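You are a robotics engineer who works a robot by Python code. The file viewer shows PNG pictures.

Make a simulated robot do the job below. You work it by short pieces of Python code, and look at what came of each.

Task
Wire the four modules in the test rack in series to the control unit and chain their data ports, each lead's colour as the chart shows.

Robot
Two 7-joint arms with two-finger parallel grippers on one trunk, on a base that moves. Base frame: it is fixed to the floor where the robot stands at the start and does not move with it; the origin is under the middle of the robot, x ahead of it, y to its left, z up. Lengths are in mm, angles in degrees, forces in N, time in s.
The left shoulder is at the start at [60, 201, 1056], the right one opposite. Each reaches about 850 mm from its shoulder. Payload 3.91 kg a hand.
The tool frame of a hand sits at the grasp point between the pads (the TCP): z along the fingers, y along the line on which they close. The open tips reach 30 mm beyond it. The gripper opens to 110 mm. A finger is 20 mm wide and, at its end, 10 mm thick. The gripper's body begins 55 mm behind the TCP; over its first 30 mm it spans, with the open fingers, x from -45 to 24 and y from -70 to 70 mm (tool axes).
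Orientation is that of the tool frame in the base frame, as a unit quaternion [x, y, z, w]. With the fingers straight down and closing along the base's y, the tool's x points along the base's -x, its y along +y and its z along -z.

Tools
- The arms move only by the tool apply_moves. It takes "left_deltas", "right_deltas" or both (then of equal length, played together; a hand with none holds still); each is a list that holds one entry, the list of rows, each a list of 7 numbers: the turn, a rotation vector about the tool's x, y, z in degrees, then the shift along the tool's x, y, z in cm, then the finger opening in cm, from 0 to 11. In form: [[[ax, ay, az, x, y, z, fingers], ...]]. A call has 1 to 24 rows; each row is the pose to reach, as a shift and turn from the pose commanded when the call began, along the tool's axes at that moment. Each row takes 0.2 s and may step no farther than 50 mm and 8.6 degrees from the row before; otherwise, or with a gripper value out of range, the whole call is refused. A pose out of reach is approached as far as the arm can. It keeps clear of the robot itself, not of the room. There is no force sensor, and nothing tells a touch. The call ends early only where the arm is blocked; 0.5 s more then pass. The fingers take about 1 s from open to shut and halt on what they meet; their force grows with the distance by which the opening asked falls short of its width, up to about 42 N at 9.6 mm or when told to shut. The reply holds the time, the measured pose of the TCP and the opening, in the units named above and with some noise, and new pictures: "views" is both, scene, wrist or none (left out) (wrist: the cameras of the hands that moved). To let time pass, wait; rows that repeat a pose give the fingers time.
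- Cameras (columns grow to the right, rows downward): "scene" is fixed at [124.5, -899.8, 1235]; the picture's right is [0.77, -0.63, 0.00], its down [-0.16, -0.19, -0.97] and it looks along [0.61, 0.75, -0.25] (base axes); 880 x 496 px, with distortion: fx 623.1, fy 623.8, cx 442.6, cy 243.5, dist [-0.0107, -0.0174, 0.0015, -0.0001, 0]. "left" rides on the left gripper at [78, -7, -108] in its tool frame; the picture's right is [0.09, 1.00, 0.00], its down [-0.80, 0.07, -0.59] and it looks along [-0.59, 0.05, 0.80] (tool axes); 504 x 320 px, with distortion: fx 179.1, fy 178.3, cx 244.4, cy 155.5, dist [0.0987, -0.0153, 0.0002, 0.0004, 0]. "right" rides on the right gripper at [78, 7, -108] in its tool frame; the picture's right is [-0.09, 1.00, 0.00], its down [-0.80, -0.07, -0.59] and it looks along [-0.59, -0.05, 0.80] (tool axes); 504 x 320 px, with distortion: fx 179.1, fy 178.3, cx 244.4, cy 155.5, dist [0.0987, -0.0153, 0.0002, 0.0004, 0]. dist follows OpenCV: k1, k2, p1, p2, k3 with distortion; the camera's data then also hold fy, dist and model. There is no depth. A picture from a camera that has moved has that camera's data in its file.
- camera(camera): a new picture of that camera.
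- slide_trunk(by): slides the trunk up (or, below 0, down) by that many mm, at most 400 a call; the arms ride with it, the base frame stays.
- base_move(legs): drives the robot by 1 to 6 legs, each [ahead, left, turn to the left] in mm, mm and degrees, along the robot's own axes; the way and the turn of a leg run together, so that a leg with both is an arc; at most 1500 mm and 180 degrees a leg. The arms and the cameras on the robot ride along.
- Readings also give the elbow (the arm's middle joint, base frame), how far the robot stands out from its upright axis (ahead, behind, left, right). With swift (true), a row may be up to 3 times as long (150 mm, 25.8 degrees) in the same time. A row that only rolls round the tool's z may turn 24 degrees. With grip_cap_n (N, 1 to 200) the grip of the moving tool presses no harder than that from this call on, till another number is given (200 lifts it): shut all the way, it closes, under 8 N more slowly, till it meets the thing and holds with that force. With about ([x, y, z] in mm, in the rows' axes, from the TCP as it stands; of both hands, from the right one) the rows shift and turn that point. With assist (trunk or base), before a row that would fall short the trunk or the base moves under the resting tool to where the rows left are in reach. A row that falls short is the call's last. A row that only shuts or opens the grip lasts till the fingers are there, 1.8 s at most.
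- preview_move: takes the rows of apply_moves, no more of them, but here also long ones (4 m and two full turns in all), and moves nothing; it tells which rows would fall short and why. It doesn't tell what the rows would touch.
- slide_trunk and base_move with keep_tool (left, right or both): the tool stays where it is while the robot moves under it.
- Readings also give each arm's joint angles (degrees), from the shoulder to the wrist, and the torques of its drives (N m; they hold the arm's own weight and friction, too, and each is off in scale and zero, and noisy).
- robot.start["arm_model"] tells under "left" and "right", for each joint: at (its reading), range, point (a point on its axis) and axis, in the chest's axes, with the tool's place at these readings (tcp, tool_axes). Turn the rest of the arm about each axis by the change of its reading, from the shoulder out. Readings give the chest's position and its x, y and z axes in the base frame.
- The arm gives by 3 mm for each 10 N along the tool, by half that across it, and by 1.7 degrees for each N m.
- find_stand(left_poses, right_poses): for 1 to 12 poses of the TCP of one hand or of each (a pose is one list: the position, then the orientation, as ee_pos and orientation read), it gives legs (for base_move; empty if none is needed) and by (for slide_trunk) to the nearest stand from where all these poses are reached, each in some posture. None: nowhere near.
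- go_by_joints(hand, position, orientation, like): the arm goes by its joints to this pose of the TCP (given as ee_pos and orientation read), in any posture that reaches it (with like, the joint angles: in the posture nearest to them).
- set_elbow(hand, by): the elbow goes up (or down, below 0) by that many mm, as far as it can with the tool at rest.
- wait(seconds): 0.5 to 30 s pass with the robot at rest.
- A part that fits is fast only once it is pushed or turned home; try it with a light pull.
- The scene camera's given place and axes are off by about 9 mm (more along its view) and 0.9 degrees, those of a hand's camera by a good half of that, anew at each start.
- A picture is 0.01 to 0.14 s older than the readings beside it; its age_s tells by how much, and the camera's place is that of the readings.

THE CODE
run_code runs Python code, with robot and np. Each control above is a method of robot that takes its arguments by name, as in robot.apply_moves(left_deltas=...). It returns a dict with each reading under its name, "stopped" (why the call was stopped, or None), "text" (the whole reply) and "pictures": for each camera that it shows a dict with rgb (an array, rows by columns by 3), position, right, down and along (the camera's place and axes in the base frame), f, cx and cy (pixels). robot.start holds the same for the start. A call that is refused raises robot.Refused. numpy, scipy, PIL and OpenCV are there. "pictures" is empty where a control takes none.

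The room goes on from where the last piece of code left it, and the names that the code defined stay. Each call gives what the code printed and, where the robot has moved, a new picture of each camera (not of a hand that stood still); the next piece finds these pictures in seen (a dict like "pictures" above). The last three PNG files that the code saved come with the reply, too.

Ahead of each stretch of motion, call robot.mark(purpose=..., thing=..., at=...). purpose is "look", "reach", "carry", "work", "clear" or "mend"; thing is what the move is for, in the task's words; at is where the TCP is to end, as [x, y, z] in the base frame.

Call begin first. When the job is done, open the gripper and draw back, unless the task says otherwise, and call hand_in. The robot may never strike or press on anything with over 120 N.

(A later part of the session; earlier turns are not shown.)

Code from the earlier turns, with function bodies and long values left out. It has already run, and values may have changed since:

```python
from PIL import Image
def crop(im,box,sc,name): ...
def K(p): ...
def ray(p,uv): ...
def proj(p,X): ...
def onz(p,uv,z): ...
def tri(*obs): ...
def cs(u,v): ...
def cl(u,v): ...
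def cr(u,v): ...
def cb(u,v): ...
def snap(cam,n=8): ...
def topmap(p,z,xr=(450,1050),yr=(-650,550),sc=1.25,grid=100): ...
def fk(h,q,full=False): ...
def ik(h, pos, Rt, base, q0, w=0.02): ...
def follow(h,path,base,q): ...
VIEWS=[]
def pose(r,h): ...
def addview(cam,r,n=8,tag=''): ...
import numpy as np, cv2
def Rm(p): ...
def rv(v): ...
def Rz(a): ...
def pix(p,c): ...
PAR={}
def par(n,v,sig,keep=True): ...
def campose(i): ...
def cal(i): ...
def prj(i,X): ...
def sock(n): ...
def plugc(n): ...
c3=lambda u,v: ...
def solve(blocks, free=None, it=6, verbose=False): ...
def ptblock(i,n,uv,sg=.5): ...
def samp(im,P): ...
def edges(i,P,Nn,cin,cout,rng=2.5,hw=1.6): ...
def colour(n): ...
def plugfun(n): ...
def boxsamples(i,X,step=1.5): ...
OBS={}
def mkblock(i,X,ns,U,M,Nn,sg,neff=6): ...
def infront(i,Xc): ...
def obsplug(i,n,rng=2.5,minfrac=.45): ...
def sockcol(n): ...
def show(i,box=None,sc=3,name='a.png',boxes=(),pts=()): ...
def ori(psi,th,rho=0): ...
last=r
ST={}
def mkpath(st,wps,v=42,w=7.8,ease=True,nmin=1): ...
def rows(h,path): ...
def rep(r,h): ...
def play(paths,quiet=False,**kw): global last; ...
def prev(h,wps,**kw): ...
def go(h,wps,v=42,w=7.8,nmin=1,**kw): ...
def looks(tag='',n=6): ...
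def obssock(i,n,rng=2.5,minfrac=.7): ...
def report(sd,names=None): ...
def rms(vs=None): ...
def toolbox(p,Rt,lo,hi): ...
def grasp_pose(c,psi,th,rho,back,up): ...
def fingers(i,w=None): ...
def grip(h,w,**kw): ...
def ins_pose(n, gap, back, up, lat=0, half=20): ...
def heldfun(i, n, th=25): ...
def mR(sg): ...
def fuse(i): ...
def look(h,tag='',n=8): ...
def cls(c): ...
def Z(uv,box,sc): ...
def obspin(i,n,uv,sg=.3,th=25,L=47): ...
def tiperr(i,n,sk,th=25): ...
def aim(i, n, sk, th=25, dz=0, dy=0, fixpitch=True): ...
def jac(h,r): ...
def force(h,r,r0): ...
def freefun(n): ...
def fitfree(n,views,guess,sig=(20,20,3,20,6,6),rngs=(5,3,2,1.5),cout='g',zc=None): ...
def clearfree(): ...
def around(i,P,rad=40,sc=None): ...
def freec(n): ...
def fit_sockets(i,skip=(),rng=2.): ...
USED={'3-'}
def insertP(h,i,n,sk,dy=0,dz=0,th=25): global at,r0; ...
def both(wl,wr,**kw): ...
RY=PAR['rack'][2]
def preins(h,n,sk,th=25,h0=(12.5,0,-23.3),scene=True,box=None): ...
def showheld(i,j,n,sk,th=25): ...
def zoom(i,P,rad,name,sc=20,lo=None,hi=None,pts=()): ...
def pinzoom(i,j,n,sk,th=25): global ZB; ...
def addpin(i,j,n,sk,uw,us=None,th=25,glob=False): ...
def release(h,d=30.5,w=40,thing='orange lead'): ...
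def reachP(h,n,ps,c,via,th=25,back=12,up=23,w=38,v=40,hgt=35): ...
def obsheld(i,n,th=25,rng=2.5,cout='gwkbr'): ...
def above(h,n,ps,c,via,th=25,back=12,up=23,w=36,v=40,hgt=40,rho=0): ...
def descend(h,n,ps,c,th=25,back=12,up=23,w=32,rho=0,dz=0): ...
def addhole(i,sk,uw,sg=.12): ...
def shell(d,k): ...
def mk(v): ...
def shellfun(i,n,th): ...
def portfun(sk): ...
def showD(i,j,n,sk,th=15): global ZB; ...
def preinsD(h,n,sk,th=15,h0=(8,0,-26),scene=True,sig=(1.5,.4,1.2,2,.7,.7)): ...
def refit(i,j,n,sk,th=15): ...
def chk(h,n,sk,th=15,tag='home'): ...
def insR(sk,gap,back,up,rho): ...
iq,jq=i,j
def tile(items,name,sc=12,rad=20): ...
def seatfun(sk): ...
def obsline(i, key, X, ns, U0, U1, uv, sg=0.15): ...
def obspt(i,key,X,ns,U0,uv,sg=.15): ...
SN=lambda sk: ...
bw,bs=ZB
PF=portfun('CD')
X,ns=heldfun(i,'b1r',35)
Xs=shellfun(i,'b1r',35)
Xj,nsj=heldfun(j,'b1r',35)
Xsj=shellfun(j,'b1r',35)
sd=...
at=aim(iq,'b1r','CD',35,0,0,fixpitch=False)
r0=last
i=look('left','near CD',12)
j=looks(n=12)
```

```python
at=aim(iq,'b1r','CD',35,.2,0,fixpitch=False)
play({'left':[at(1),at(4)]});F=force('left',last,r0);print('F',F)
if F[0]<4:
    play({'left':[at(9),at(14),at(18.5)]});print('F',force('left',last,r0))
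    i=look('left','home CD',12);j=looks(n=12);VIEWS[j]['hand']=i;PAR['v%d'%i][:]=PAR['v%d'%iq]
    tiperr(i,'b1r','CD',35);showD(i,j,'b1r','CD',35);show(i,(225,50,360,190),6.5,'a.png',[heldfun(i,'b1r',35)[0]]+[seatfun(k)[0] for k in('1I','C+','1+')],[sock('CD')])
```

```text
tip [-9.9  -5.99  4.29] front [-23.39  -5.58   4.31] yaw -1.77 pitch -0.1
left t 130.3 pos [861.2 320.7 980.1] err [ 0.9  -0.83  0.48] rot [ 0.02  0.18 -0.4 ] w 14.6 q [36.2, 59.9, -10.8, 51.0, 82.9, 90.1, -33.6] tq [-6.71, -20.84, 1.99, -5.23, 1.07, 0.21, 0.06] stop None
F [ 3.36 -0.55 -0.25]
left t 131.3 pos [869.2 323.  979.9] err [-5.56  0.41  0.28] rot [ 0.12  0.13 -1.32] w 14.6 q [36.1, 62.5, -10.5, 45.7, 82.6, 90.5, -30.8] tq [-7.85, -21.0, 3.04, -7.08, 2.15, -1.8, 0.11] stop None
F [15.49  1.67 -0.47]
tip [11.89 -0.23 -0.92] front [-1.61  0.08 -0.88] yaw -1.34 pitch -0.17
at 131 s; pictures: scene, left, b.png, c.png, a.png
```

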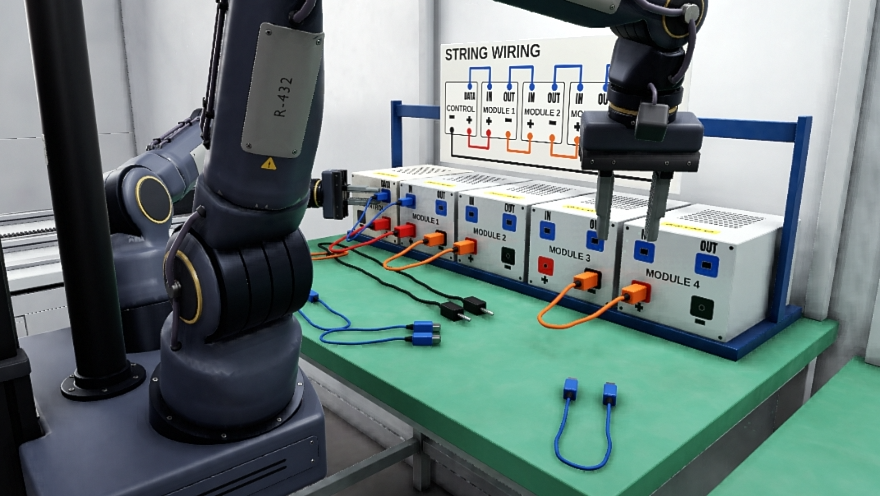

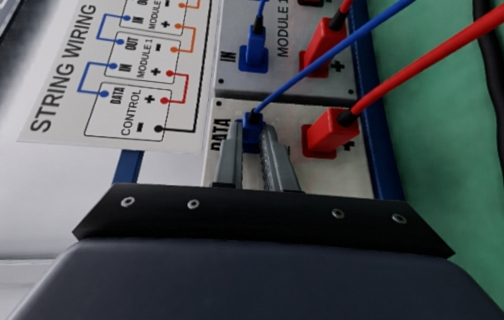

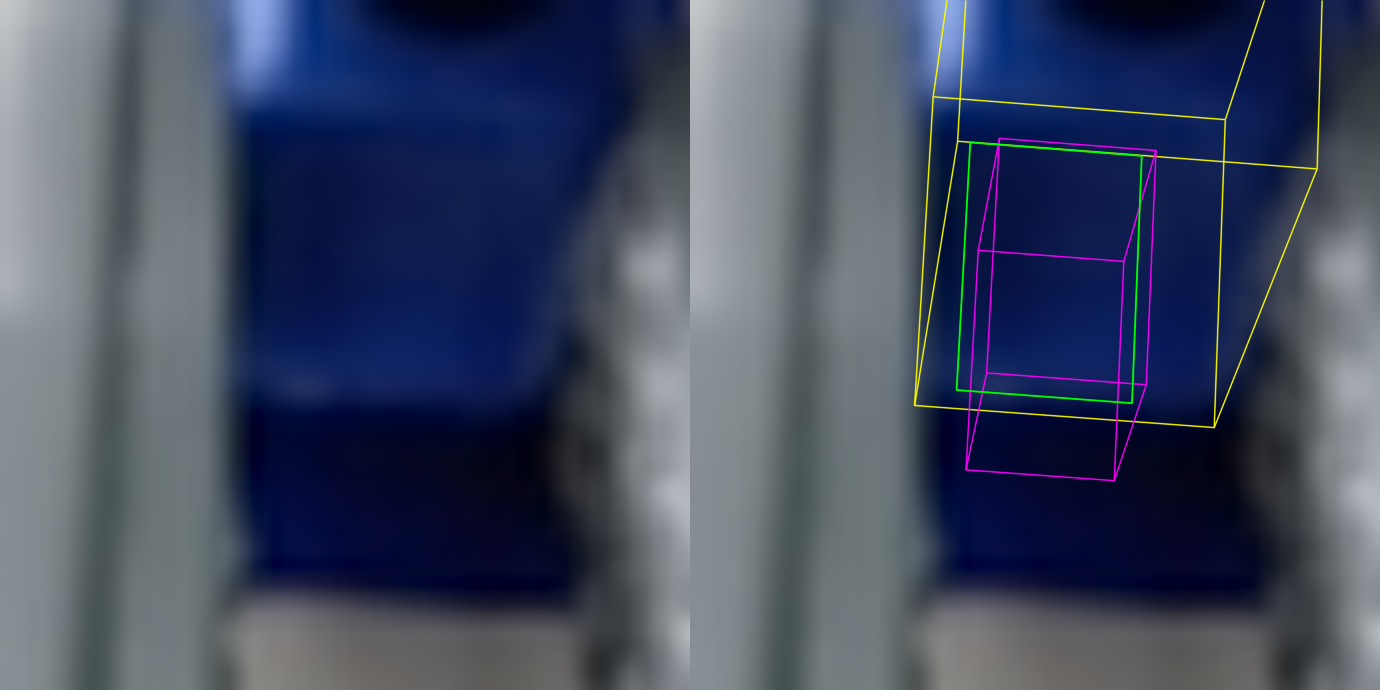

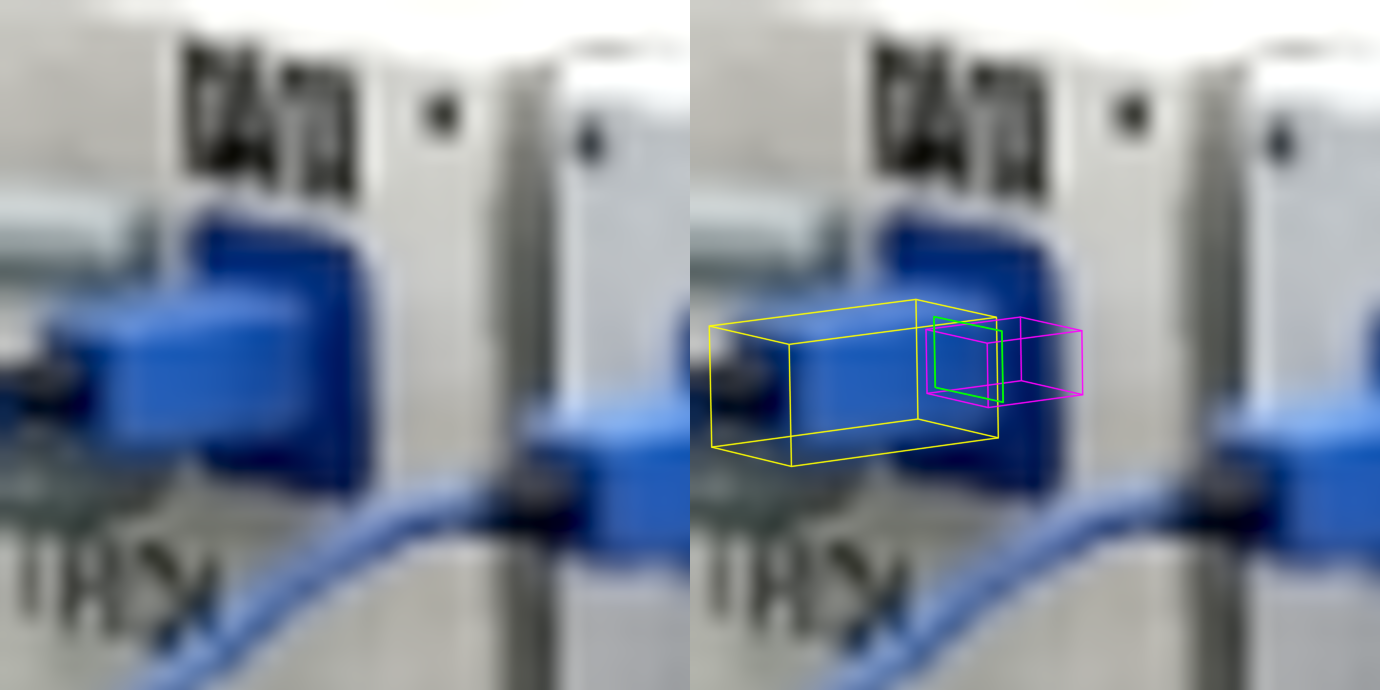

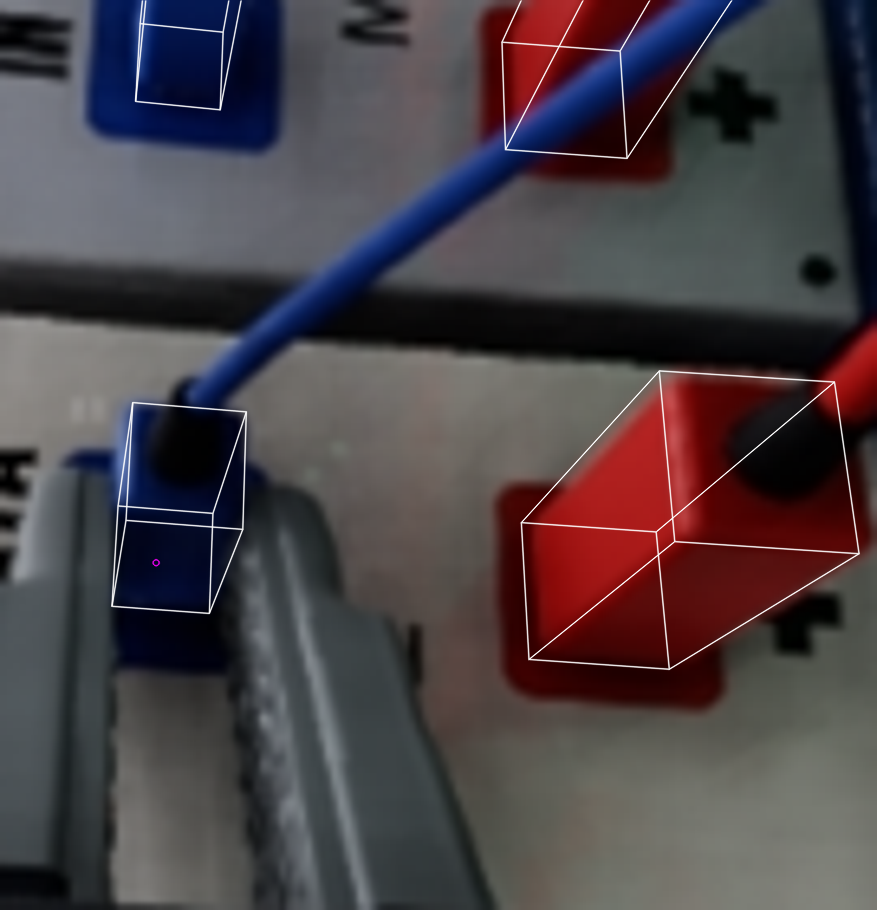

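```python
def fit_all(i,names,rng=2.5):
    for rg in(rng,1.5,1.2):
        got=[n for n in names if obssock(i,n,rg,.35)]
        solve([b for k,b in OBS.items() if k[0]==i],free=['v%d'%i],it=3)
    rms([i]);print(PAR['v%d'%i]);return got
par('v%d'%i,PAR['v%d'%iq],[1,1,1,.08,.08,.08])
fit_all(i,['1I','C+','1+','CD']);tiperr(i,'b1r','CD',35);ih=i
play({'left':[at(15),at(11.5)]});print('F',force('left',last,r0))
i=look('left','pull CD',12);par('v%d'%i,PAR['v%d'%iq],[1,1,1,.08,.08,.08],keep=False)
fit_all(i,['1I','C+','1+','CD']);tiperr(i,'b1r','CD',35)
show(i,(225,50,360,190),6.5,'a.png',[heldfun(i,'b1r',35)[0]]+[seatfun(k)[0] for k in('1I','C+','1+')],[sock('CD')])
```

```text
{(76, '1I'): 0.4}
[ 0.36 -0.45  2.53 -0.02 -0.02 -0.01]
tip [12.53  0.47 -0.21] front [-0.97  0.78 -0.17] yaw -1.33 pitch -0.16
left t 131.9 pos [869.4 322.7 980.3] err [1.62 0.63 0.68] rot [ 0.06 -0.15 -0.22] w 14.6 q [36.1, 61.3, -10.3, 48.3, 83.0, 89.7, -32.2] tq [-6.42, -19.87, 1.81, -4.87, 0.59, 0.63, 0.09] stop None
F [ 0.54 -1.55 -0.98]
{(78, '1I'): 0.5}
[-0.37 -1.38  2.02 -0.01 -0.02 -0.02]
tip [12.27  0.56 -0.15] front [-1.23  0.63 -0.14] yaw -0.31 pitch -0.04
at 132 s; pictures: scene, a.png
```

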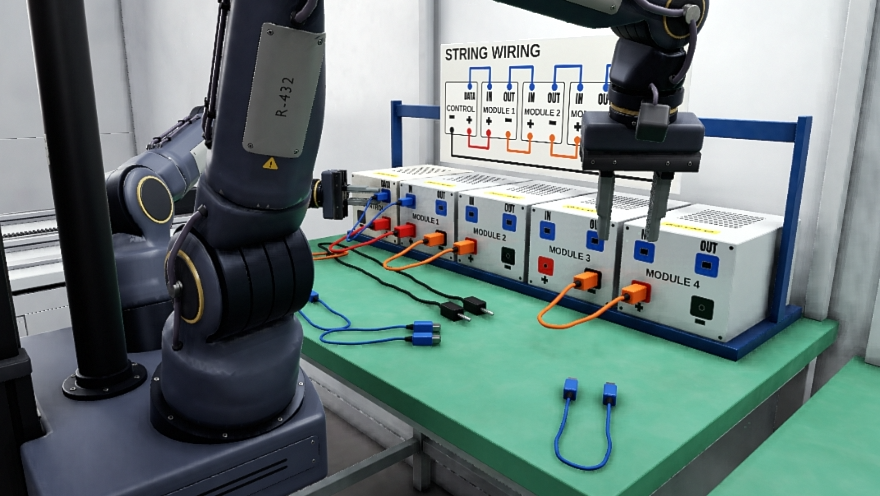

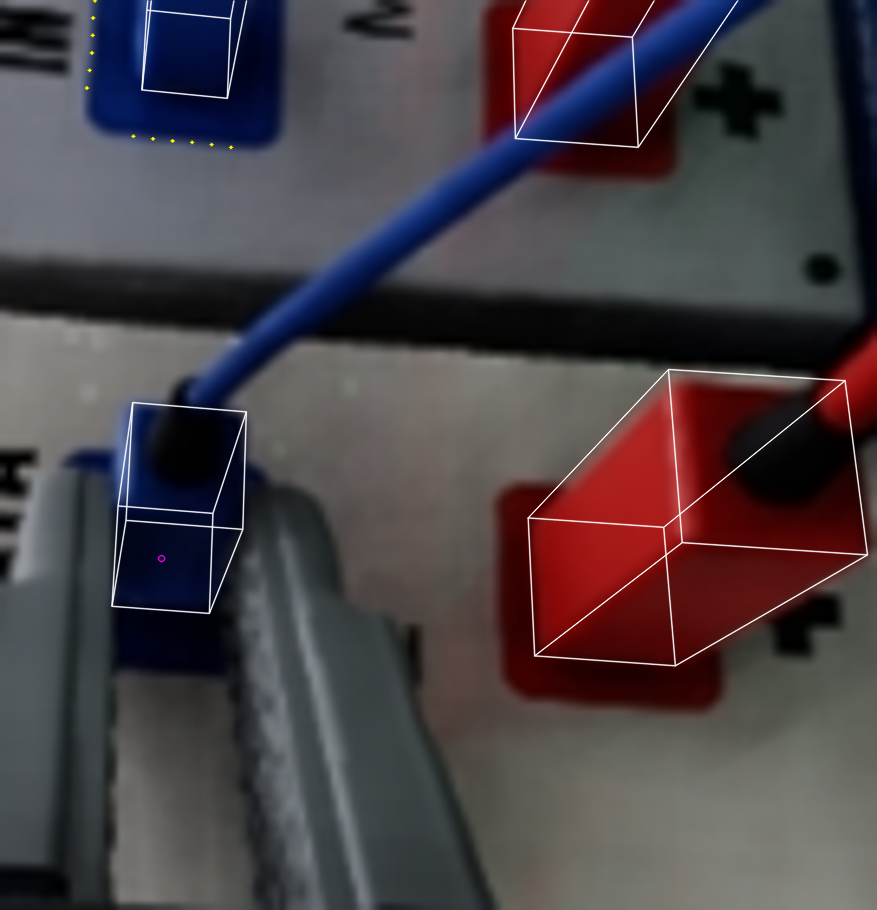

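```python
ip=i
play({'left':[at(9.7)]});print('F',force('left',last,r0))
i=look('left','pull CD',12);par('v%d'%i,PAR['v%d'%iq],[1,1,1,.08,.08,.08],keep=False)
fit_all(i,['1I','C+','1+','CD']);tiperr(i,'b1r','CD',35)
j=looks(n=16)
show(j,(362,182,426,214),20,'a.png',[seatfun(k)[0] for k in('1I','CD')]);show(j,(362,182,426,214),20,'b.png')
a=VIEWS[ip]['f32'];b=VIEWS[i]['f32']
Image.fromarray(np.hstack([cv2.resize(x[90:180,225:365],None,fx=5,fy=5,interpolation=cv2.INTER_CUBIC) for x in(a,b)]).clip(0,170).__mul__(1.5).astype(np.uint8)).save('c.png')
```

```text
left t 132.4 pos [868.9 322.3 980.4] err [2.91 0.36 0.78] rot [ 0.18 -0.02  0.37] w 14.6 q [36.1, 60.6, -10.3, 49.8, 83.2, 89.0, -33.0] tq [-5.39, -20.89, 1.61, -4.23, 0.24, 1.89, 0.02] stop None
F [-6.77 -2.01  0.92]
{(79, '1I'): 0.5}
[-0.22 -1.16  3.11 -0.02 -0.03 -0.02]
tip [12.23  0.5  -0.16] front [-1.27  0.41 -0.14] yaw 0.39 pitch -0.09
at 132 s; pictures: scene, a.png, b.png, c.png
```

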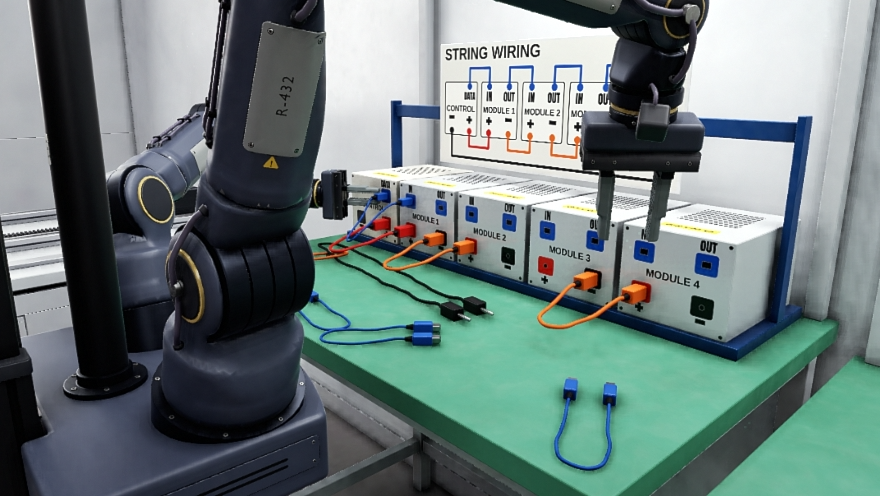

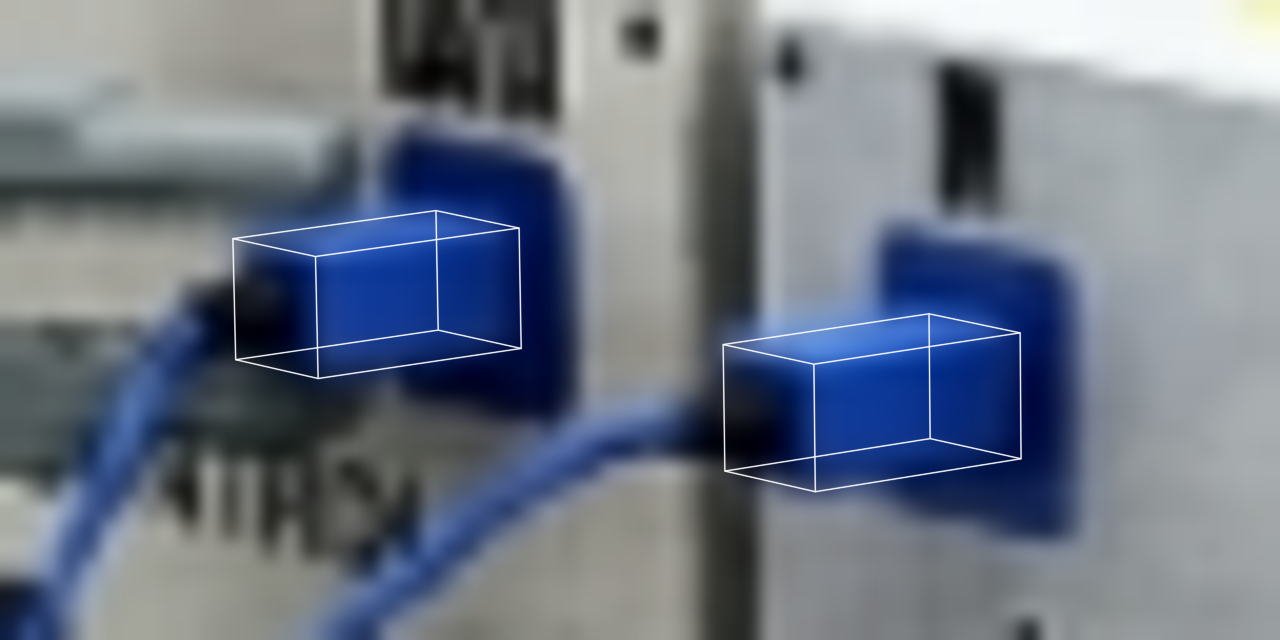

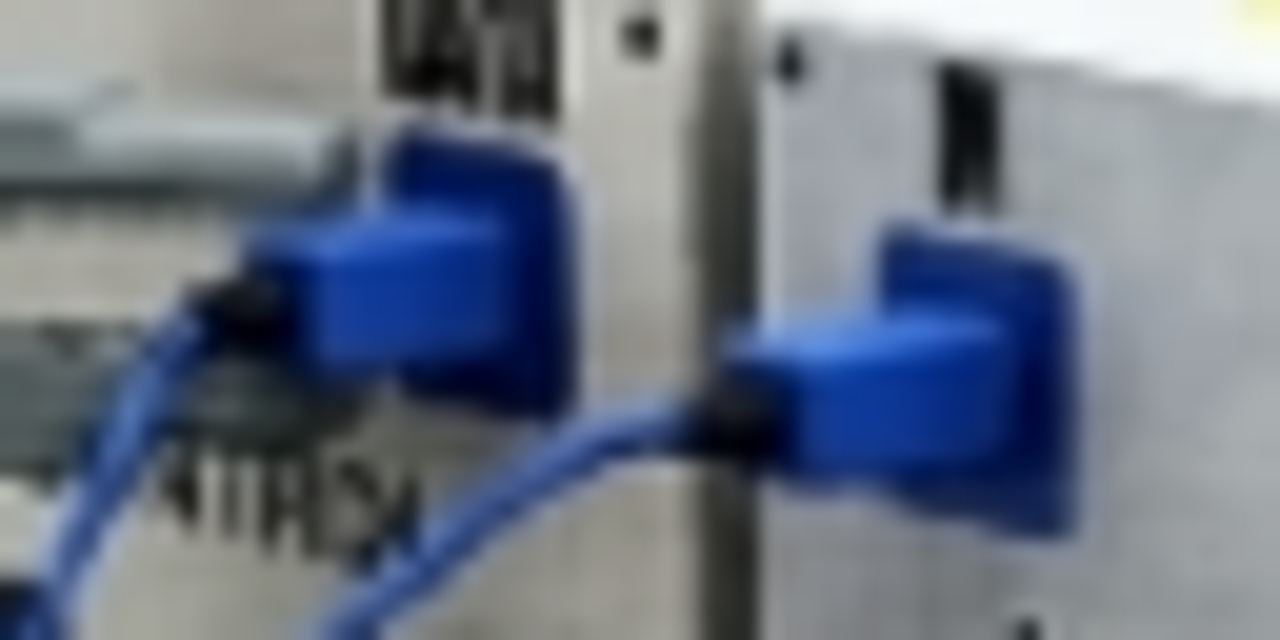

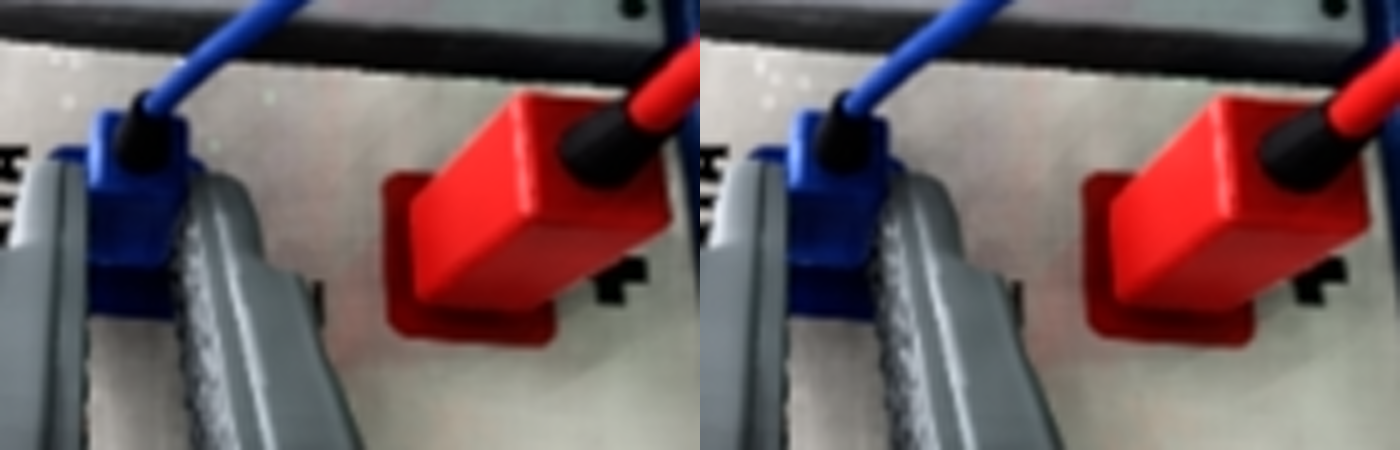

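```python
USED.add('CD')
def release(h,d=30.5,w=40,thing='orange lead',back=36):
    x=at(d);x[6]=w
    up=x.copy();up[:3]-=back*ori(*x[3:6])[:,2]
    robot.mark(purpose='clear',thing=thing,at=[float(a) for a in up[:3]]);play({h:[x]},quiet=True);return tuple(up)
up=release('left',11.8,30,'blue lead',50);print(up)
ps=PAR['p_b2f'][2]
i=above('left','b2f',ps,plugc('b2f'),[up,(775,335,1065,25,22,-45,30),(670,190,1030,65,15,-5,30)],th=15,back=8,up=25.5,w=30)
for n in('b2f','b2n'): obsplug(i,n,2.5,.3)
solve([b for k,b in OBS.items() if k[0]==i],free=['v%d'%i]);rms([i]);print(PAR['v%d'%i],VIEWS[i]['tcp']+PAR['v%d'%i][:3]-ST['left'][:3])
show(i,(130,20,380,190),4,'a.png',[plugfun(n)[0] for n in('b2f','b2n')]+fingers(i))
j=looks();show(j,(310,170,500,300),6,'b.png')
```

```text
(np.float64(835.3225881429679), np.float64(359.86963372508086), np.float64(979.618156479297), np.float64(5.934185504551564), np.float64(35.0), np.float64(-90.00000000000001), np.float64(30.0))
left t 138.6 pos [602.4  67.8 925.5] err [-0.38  1.5   0.52] rot [ 0.11 -0.01  0.01] w 29.7 q [-66.8, 43.3, -62.4, 123.7, 4.4, 38.6, 92.1] tq [-2.5, -7.84, -1.97, -3.8, -0.25, 0.07, -0.01] stop None
{(81, 'b2f'): 0.7, (81, 'b2n'): 1.1}
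[ 0.7  -0.    0.17  0.   -0.01 -0.01] [0.32 2.08 0.61]
at 139 s; pictures: scene, left, a.png, b.png
```

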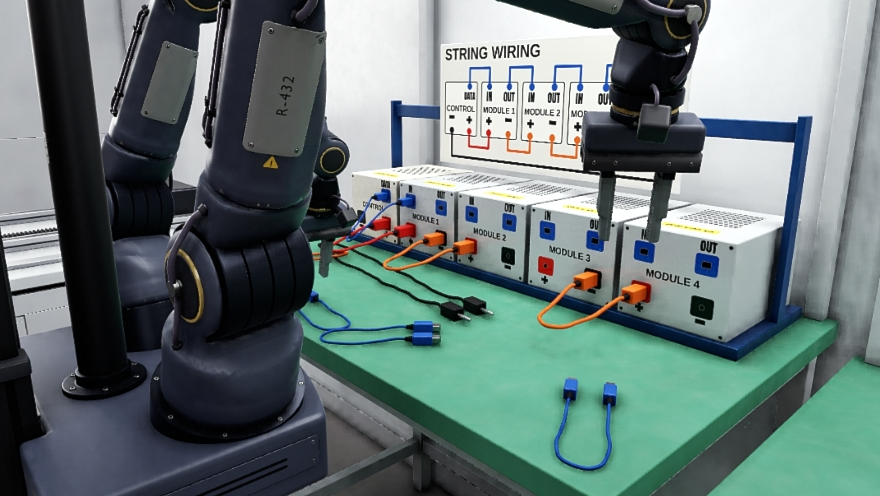

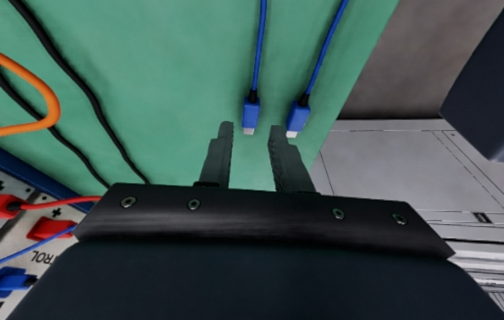

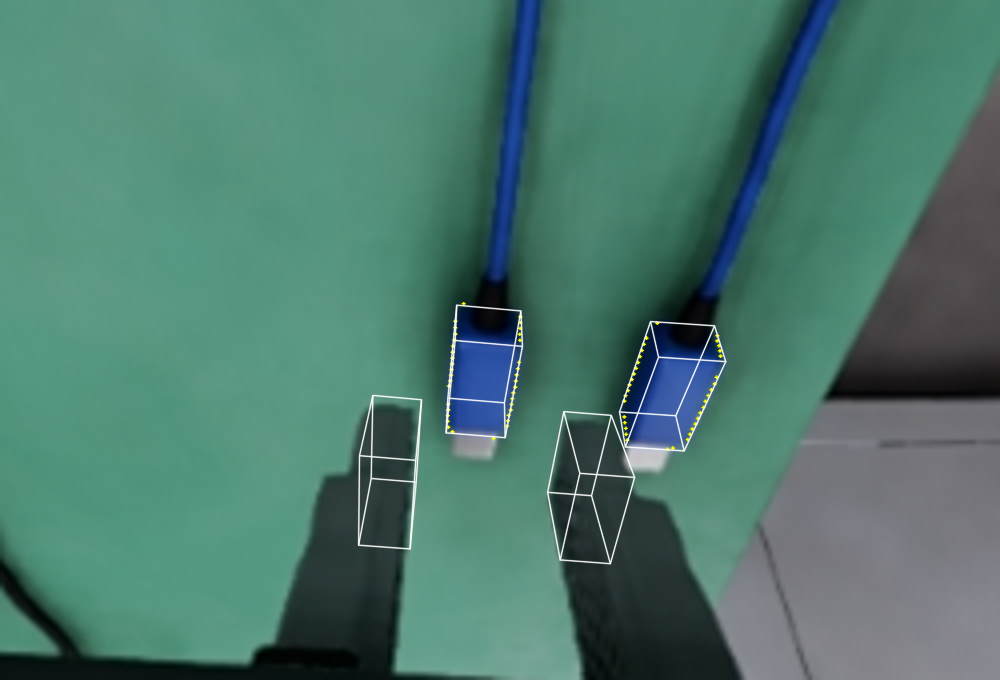

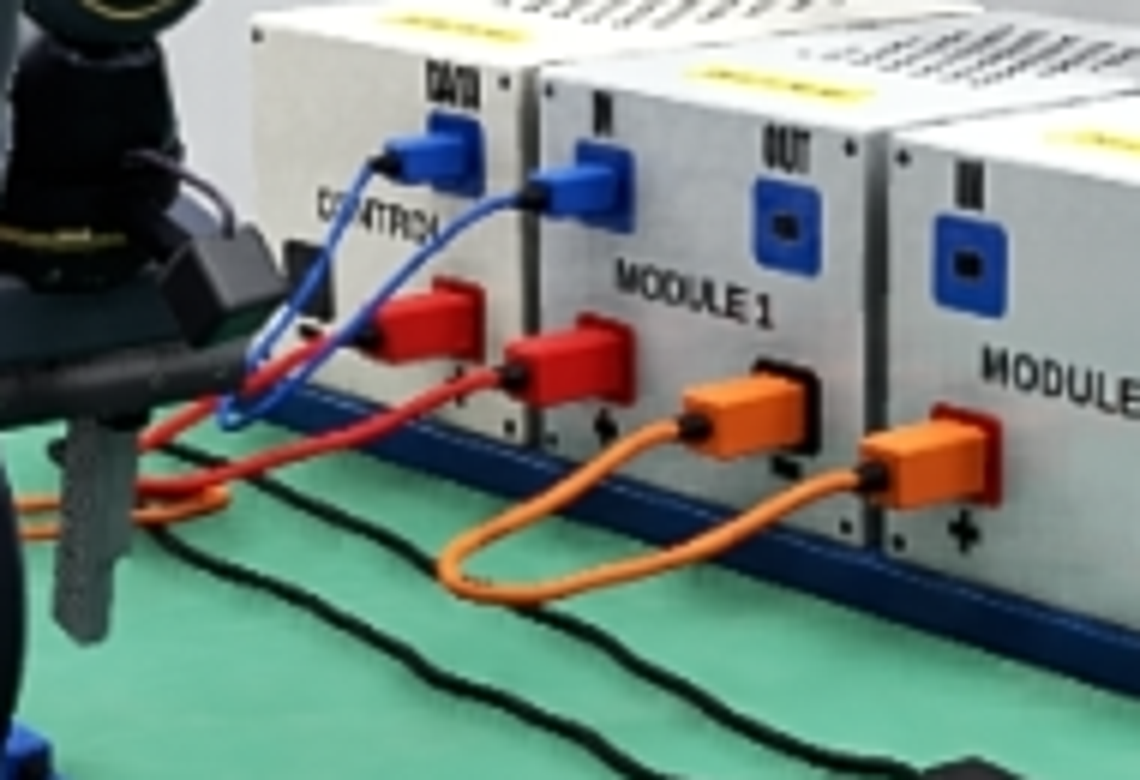

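```python
c=plugc('b2f');c[2]=PAR['table'][0]+7.5
descend('left','b2f',PAR['p_b2f'][2],c,th=15,back=8,up=25.3,w=28,dz=-.5)
pi_=ins_pose('1O',22,8,25.5,0,15)-[0,.5,.8]
robot.mark(purpose='carry',thing='blue lead',at=[float(x) for x in ins_pose('1O',0,8,25.5,0,15)])
go('left',[(618,78,915,82,15,0,0),(720,85,975,35,15,0,0),(810,102,1010,8,15,0,0),(*pi_,RY,15,0,0)],v=34,w=7)
par('dimD',[30,15.6,15.2],[.6,.3,.3])
i,j=preinsD('left','b2f','1O',sig=(1.5,.4,1.2,.4,.6,.6))
```

```text
left t 140.2 pos [602.5  76.5 886.8] err [-0.29  1.1   0.67] rot [ 0.19 -0.26 -0.03] w 28.6 q [-59.5, 47.4, -57.0, 125.4, 7.0, 30.2, 90.1] tq [-2.97, -8.07, -1.69, -3.13, -0.11, -0.09, 0.05] stop None
left t 141.0 pos [602.   75.9 888.1] err [-0.79  0.5   1.97] rot [ 0.11 -0.17 -0.02] w 14.7 q [-59.6, 47.4, -57.1, 125.3, 7.0, 30.5, 90.2] tq [-3.14, -8.8, -2.02, -2.96, -0.14, -0.04, 0.03] stop None
left t 144.5 pos [ 874.2  104.2 1007.5] err [0.74 0.27 0.59] rot [-0.08 -0.06 -0.02] w 14.7 q [-19.8, 44.1, -25.2, 68.8, -3.6, 55.3, 3.2] tq [-6.38, -15.95, 0.12, -6.05, -0.04, -0.4, 0.06] stop None
83 84 ['2-', '2I', '2O']
v83 [ 0.5   0.09  0.07 -0.03  0.01  0.  ] [0.27 0.16 0.21 0.05 0.05 0.05]
h_b2f [  7.75  -0.08 -27.3   -0.01   0.16   0.32] [0.47 0.13 0.35 0.39 0.47 0.56]
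{(83, '2-'): 0.5, (83, '2I'): 0.4, (83, '2O'): 0.4, (83, 'hb2f'): 0.8, (84, 'hb2f'): 1.3}
tip [-7.36 -0.4  -1.96] front [-20.86  -0.44  -1.96] yaw 0.16 pitch -0.0
at 145 s; pictures: scene, left, a.png, b.png, c.png
```

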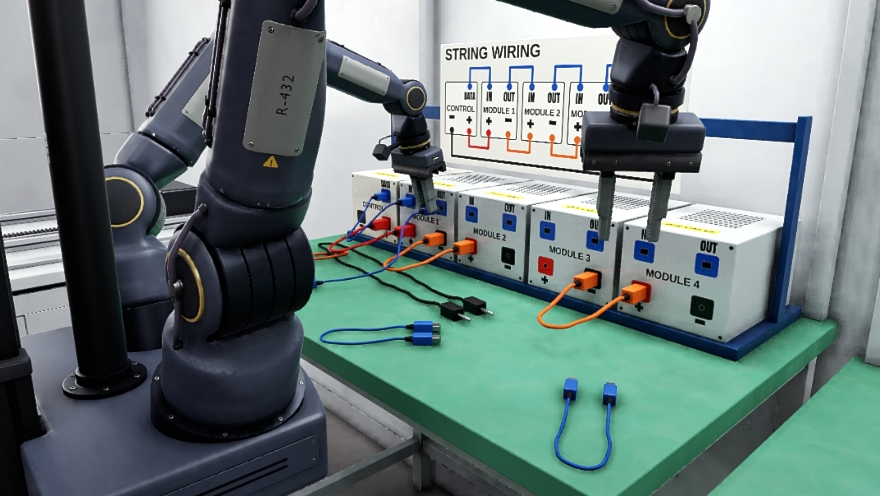

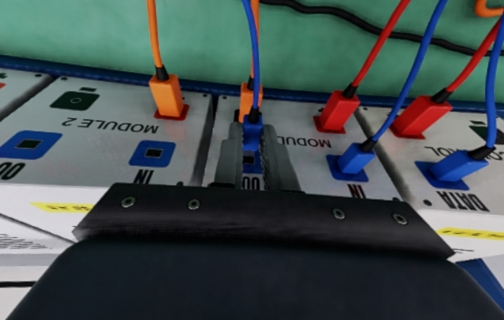

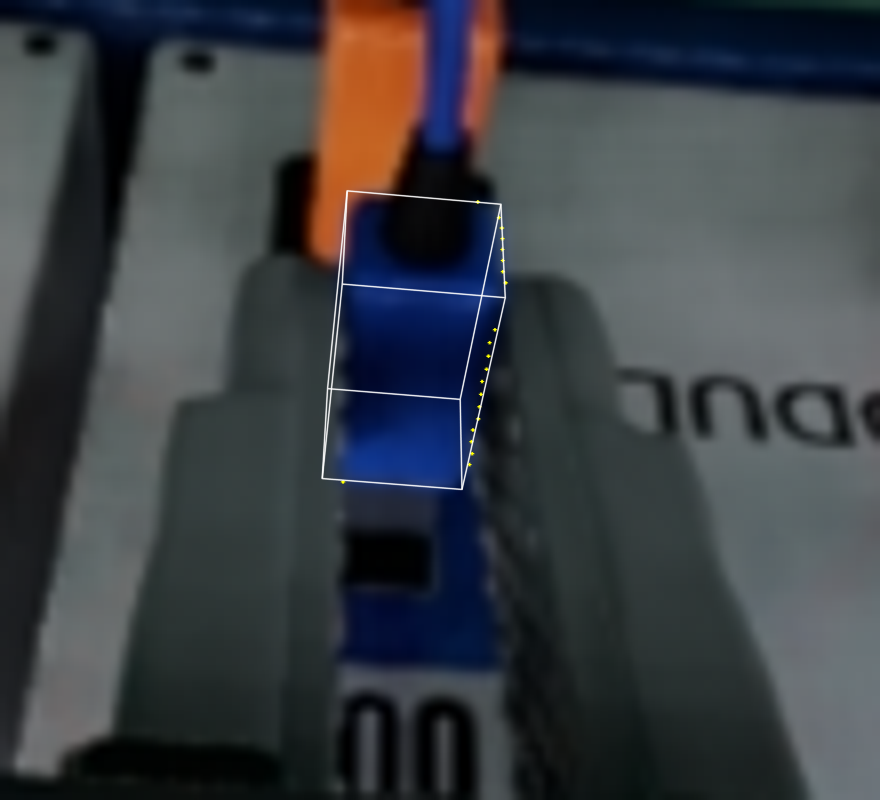

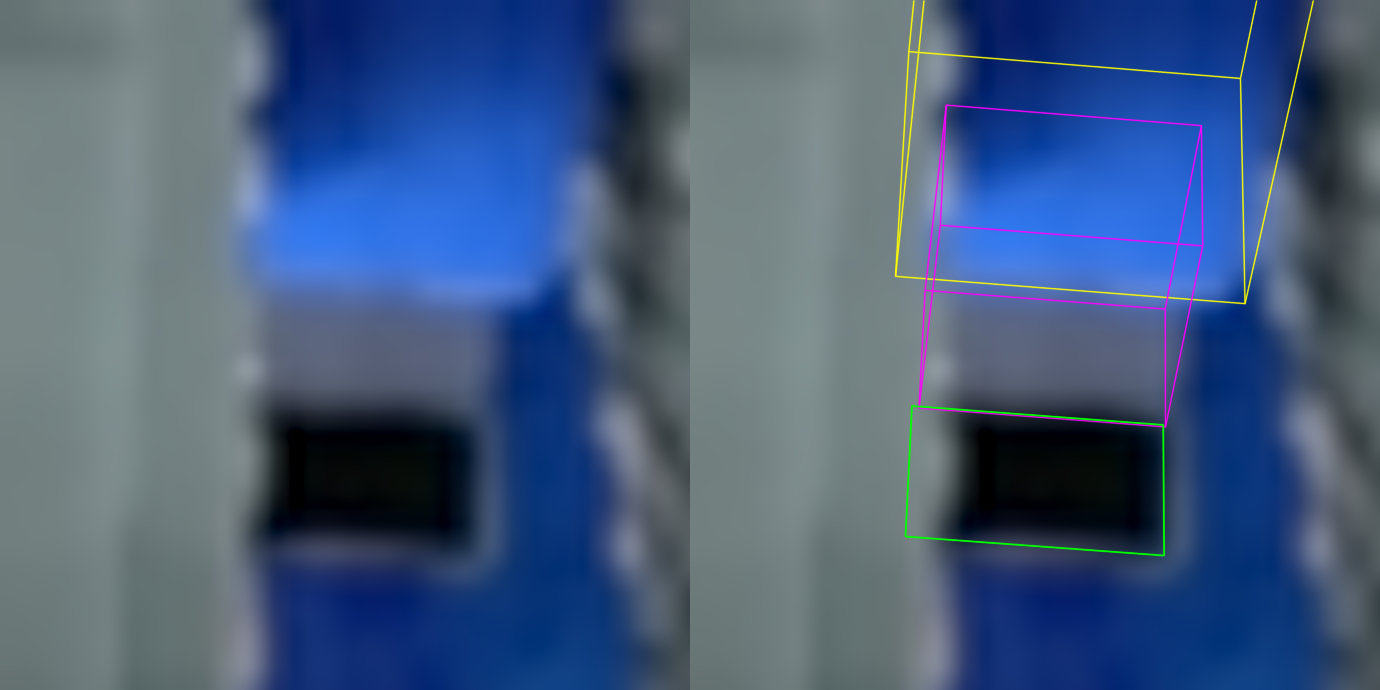

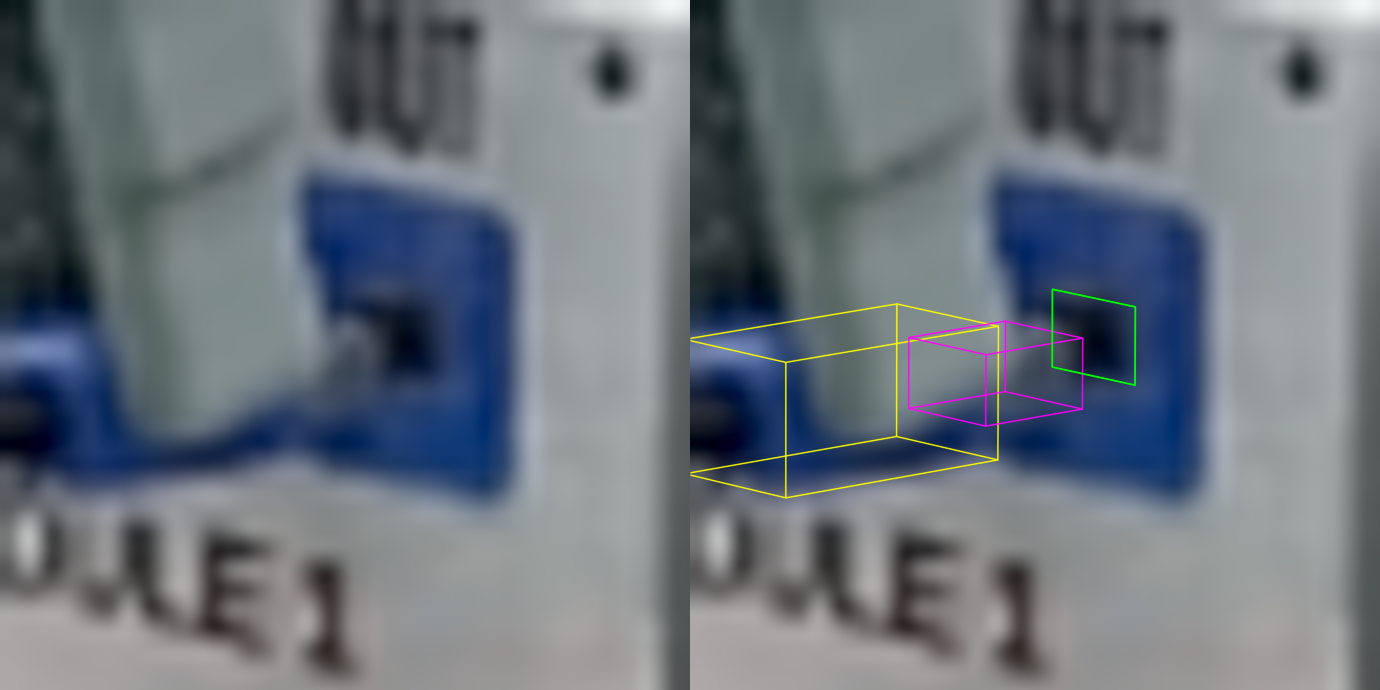

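```python
print(PAR['h_b1l']);tiperr(65,'b1l','1I',15)
def insertD(h,i,n,sk,dy=0,dz=0,th=15,depth=18.5,names=None,fixpitch=False):
    global at,r0
    at=aim(i,n,sk,th,dz,dy,fixpitch);r0=last
    robot.mark(purpose='work',thing='blue lead',at=[float(x) for x in at(13)[:3]])
    play({h:[at(-4),at(-1),at(1.5),at(4)]},quiet=True);F=force(h,last,r0);print('F entry',F)
    if F[0]>4.5: print('BLOCKED AT ENTRY');return False
    ps=[at(d) for d in(9,14,depth)];ps[-1][4]+=.3
    play({h:ps});USED.add(sk);k=chk(h,n,sk,th)
    kj=looks(n=10);VIEWS[kj]['hand']=k;showD(k,kj,n,sk,th);return True
insertD('left',i,'b2f','1O',dy=0,dz=-.1)
```

```text
[  8.    -0.12 -27.56   0.08   0.18   0.39]
tip [13.29 -0.14  0.4 ] front [-0.21 -0.21  0.29] yaw 0.33 pitch 0.45
tip [-7.36 -0.4  -1.96] front [-20.86  -0.44  -1.96] yaw 0.16 pitch -0.0
F entry [1.63 1.07 0.62]
left t 147.5 pos [ 896.6  106.7 1010.8] err [-2.62  0.38  2.03] rot [-0.1   1.05 -0.08] w 14.7 q [-17.6, 48.1, -24.3, 60.8, -2.8, 59.6, 2.2] tq [-5.41, -16.78, 0.02, -9.67, -0.13, -2.95, 0.07] stop None
F [13.02  0.41 -0.44]
85 ['2-', '2I']
{(85, '2-'): 0.7, (85, '2I'): 0.6, (85, 'hb2f'): 1.0}
tip [13.28  0.17  0.09] front [-0.22  0.2   0.25] yaw -0.11 pitch -0.67
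at 147 s; pictures: scene, left, b.png, c.png
```

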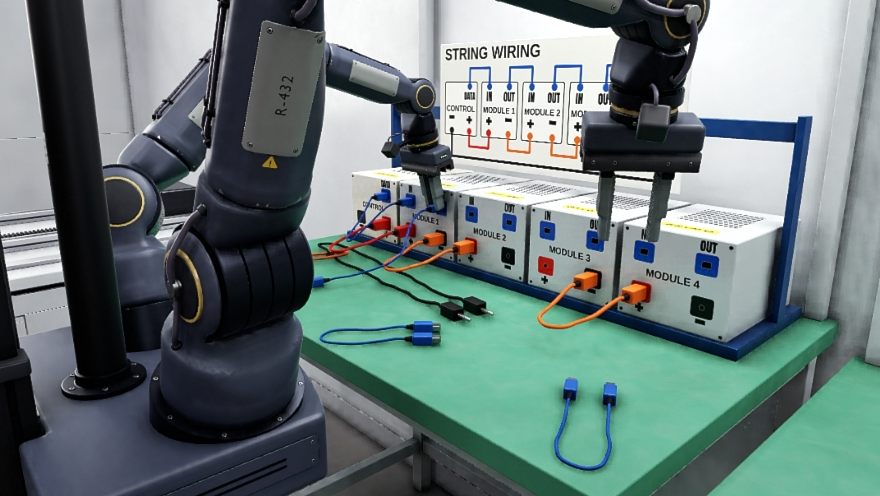

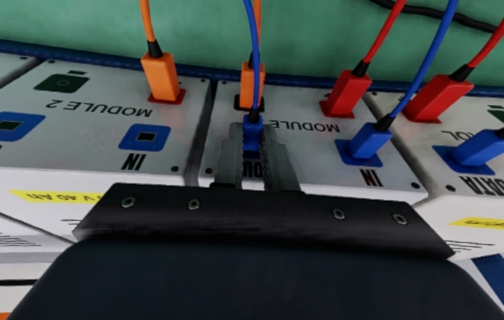

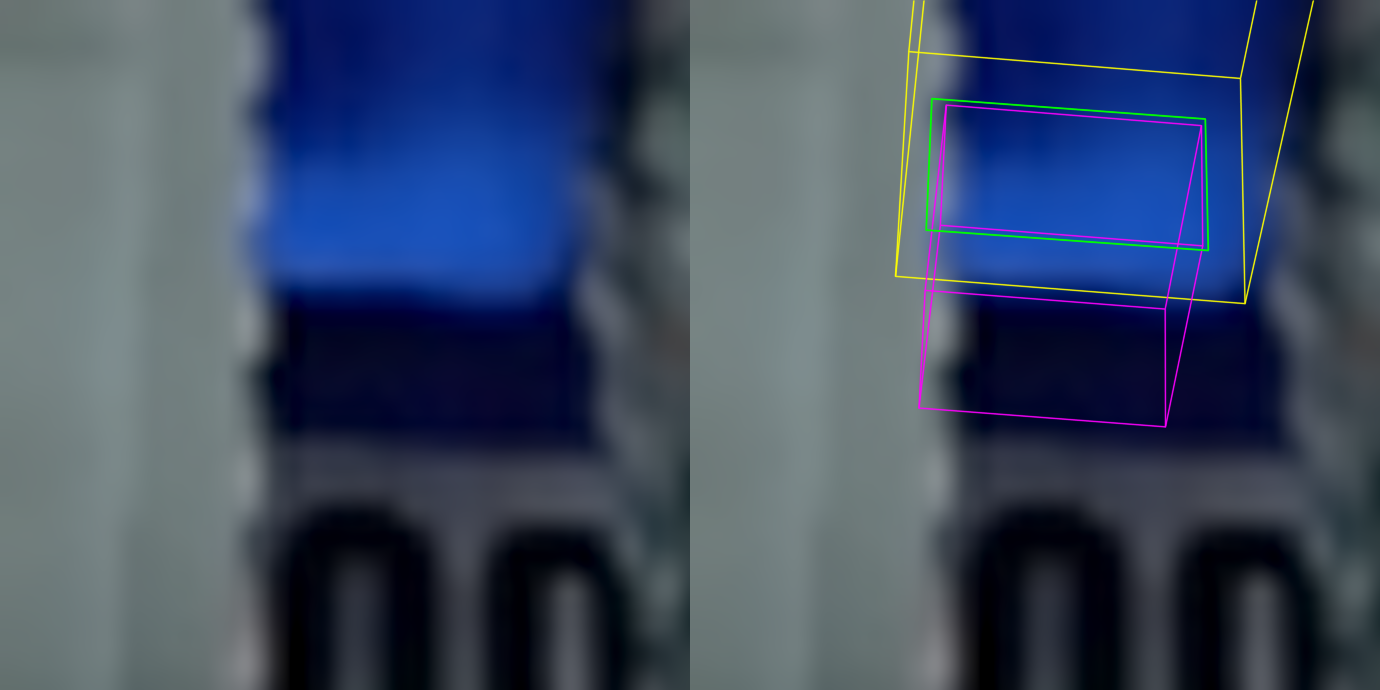

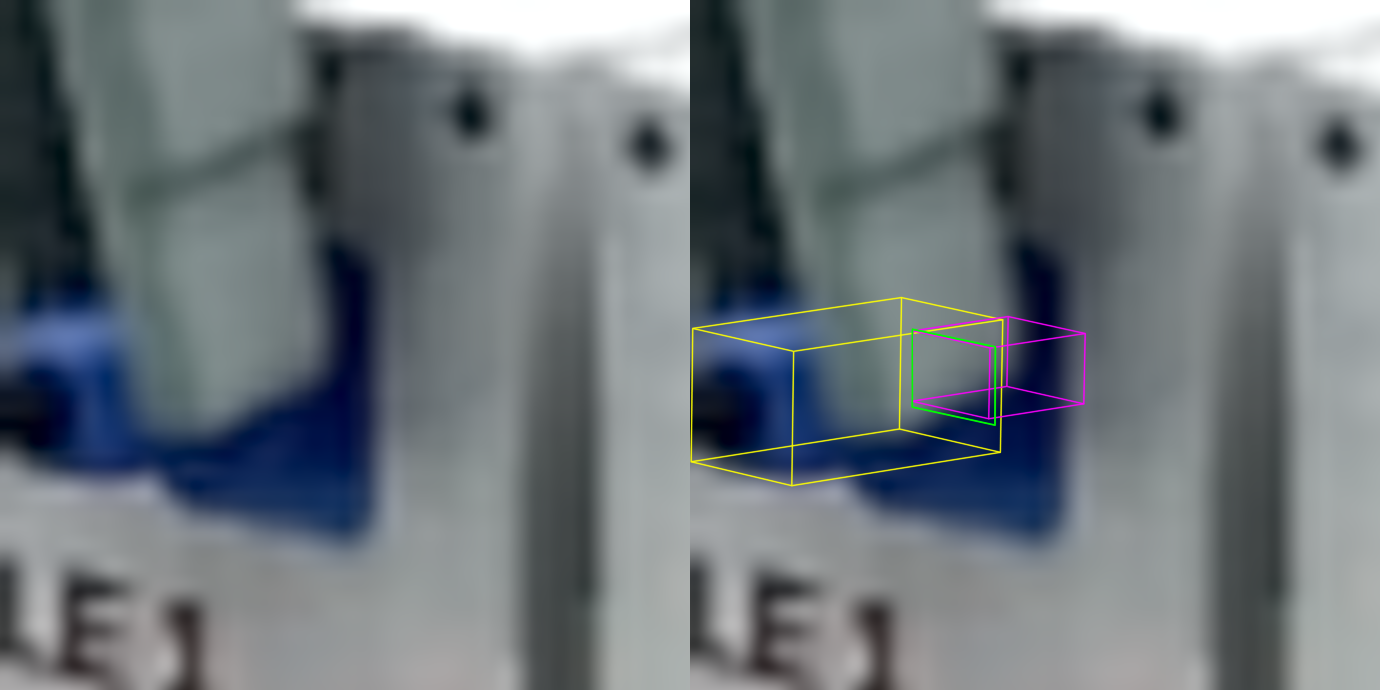

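```python
kr=look('right','watch',16);j=looks(n=12)
for n in('b4l','b4r','b3l','b3r'): obsplug(kr,n,2,.4)
solve([b for kk_,b in OBS.items() if kk_[0]==kr],free=['v%d'%kr])
show(kr,(390,140,460,190),16,'a.png');show(j,(300,255,370,305),16,'b.png')
```

```text
at 147 s; pictures: a.png, b.png
```

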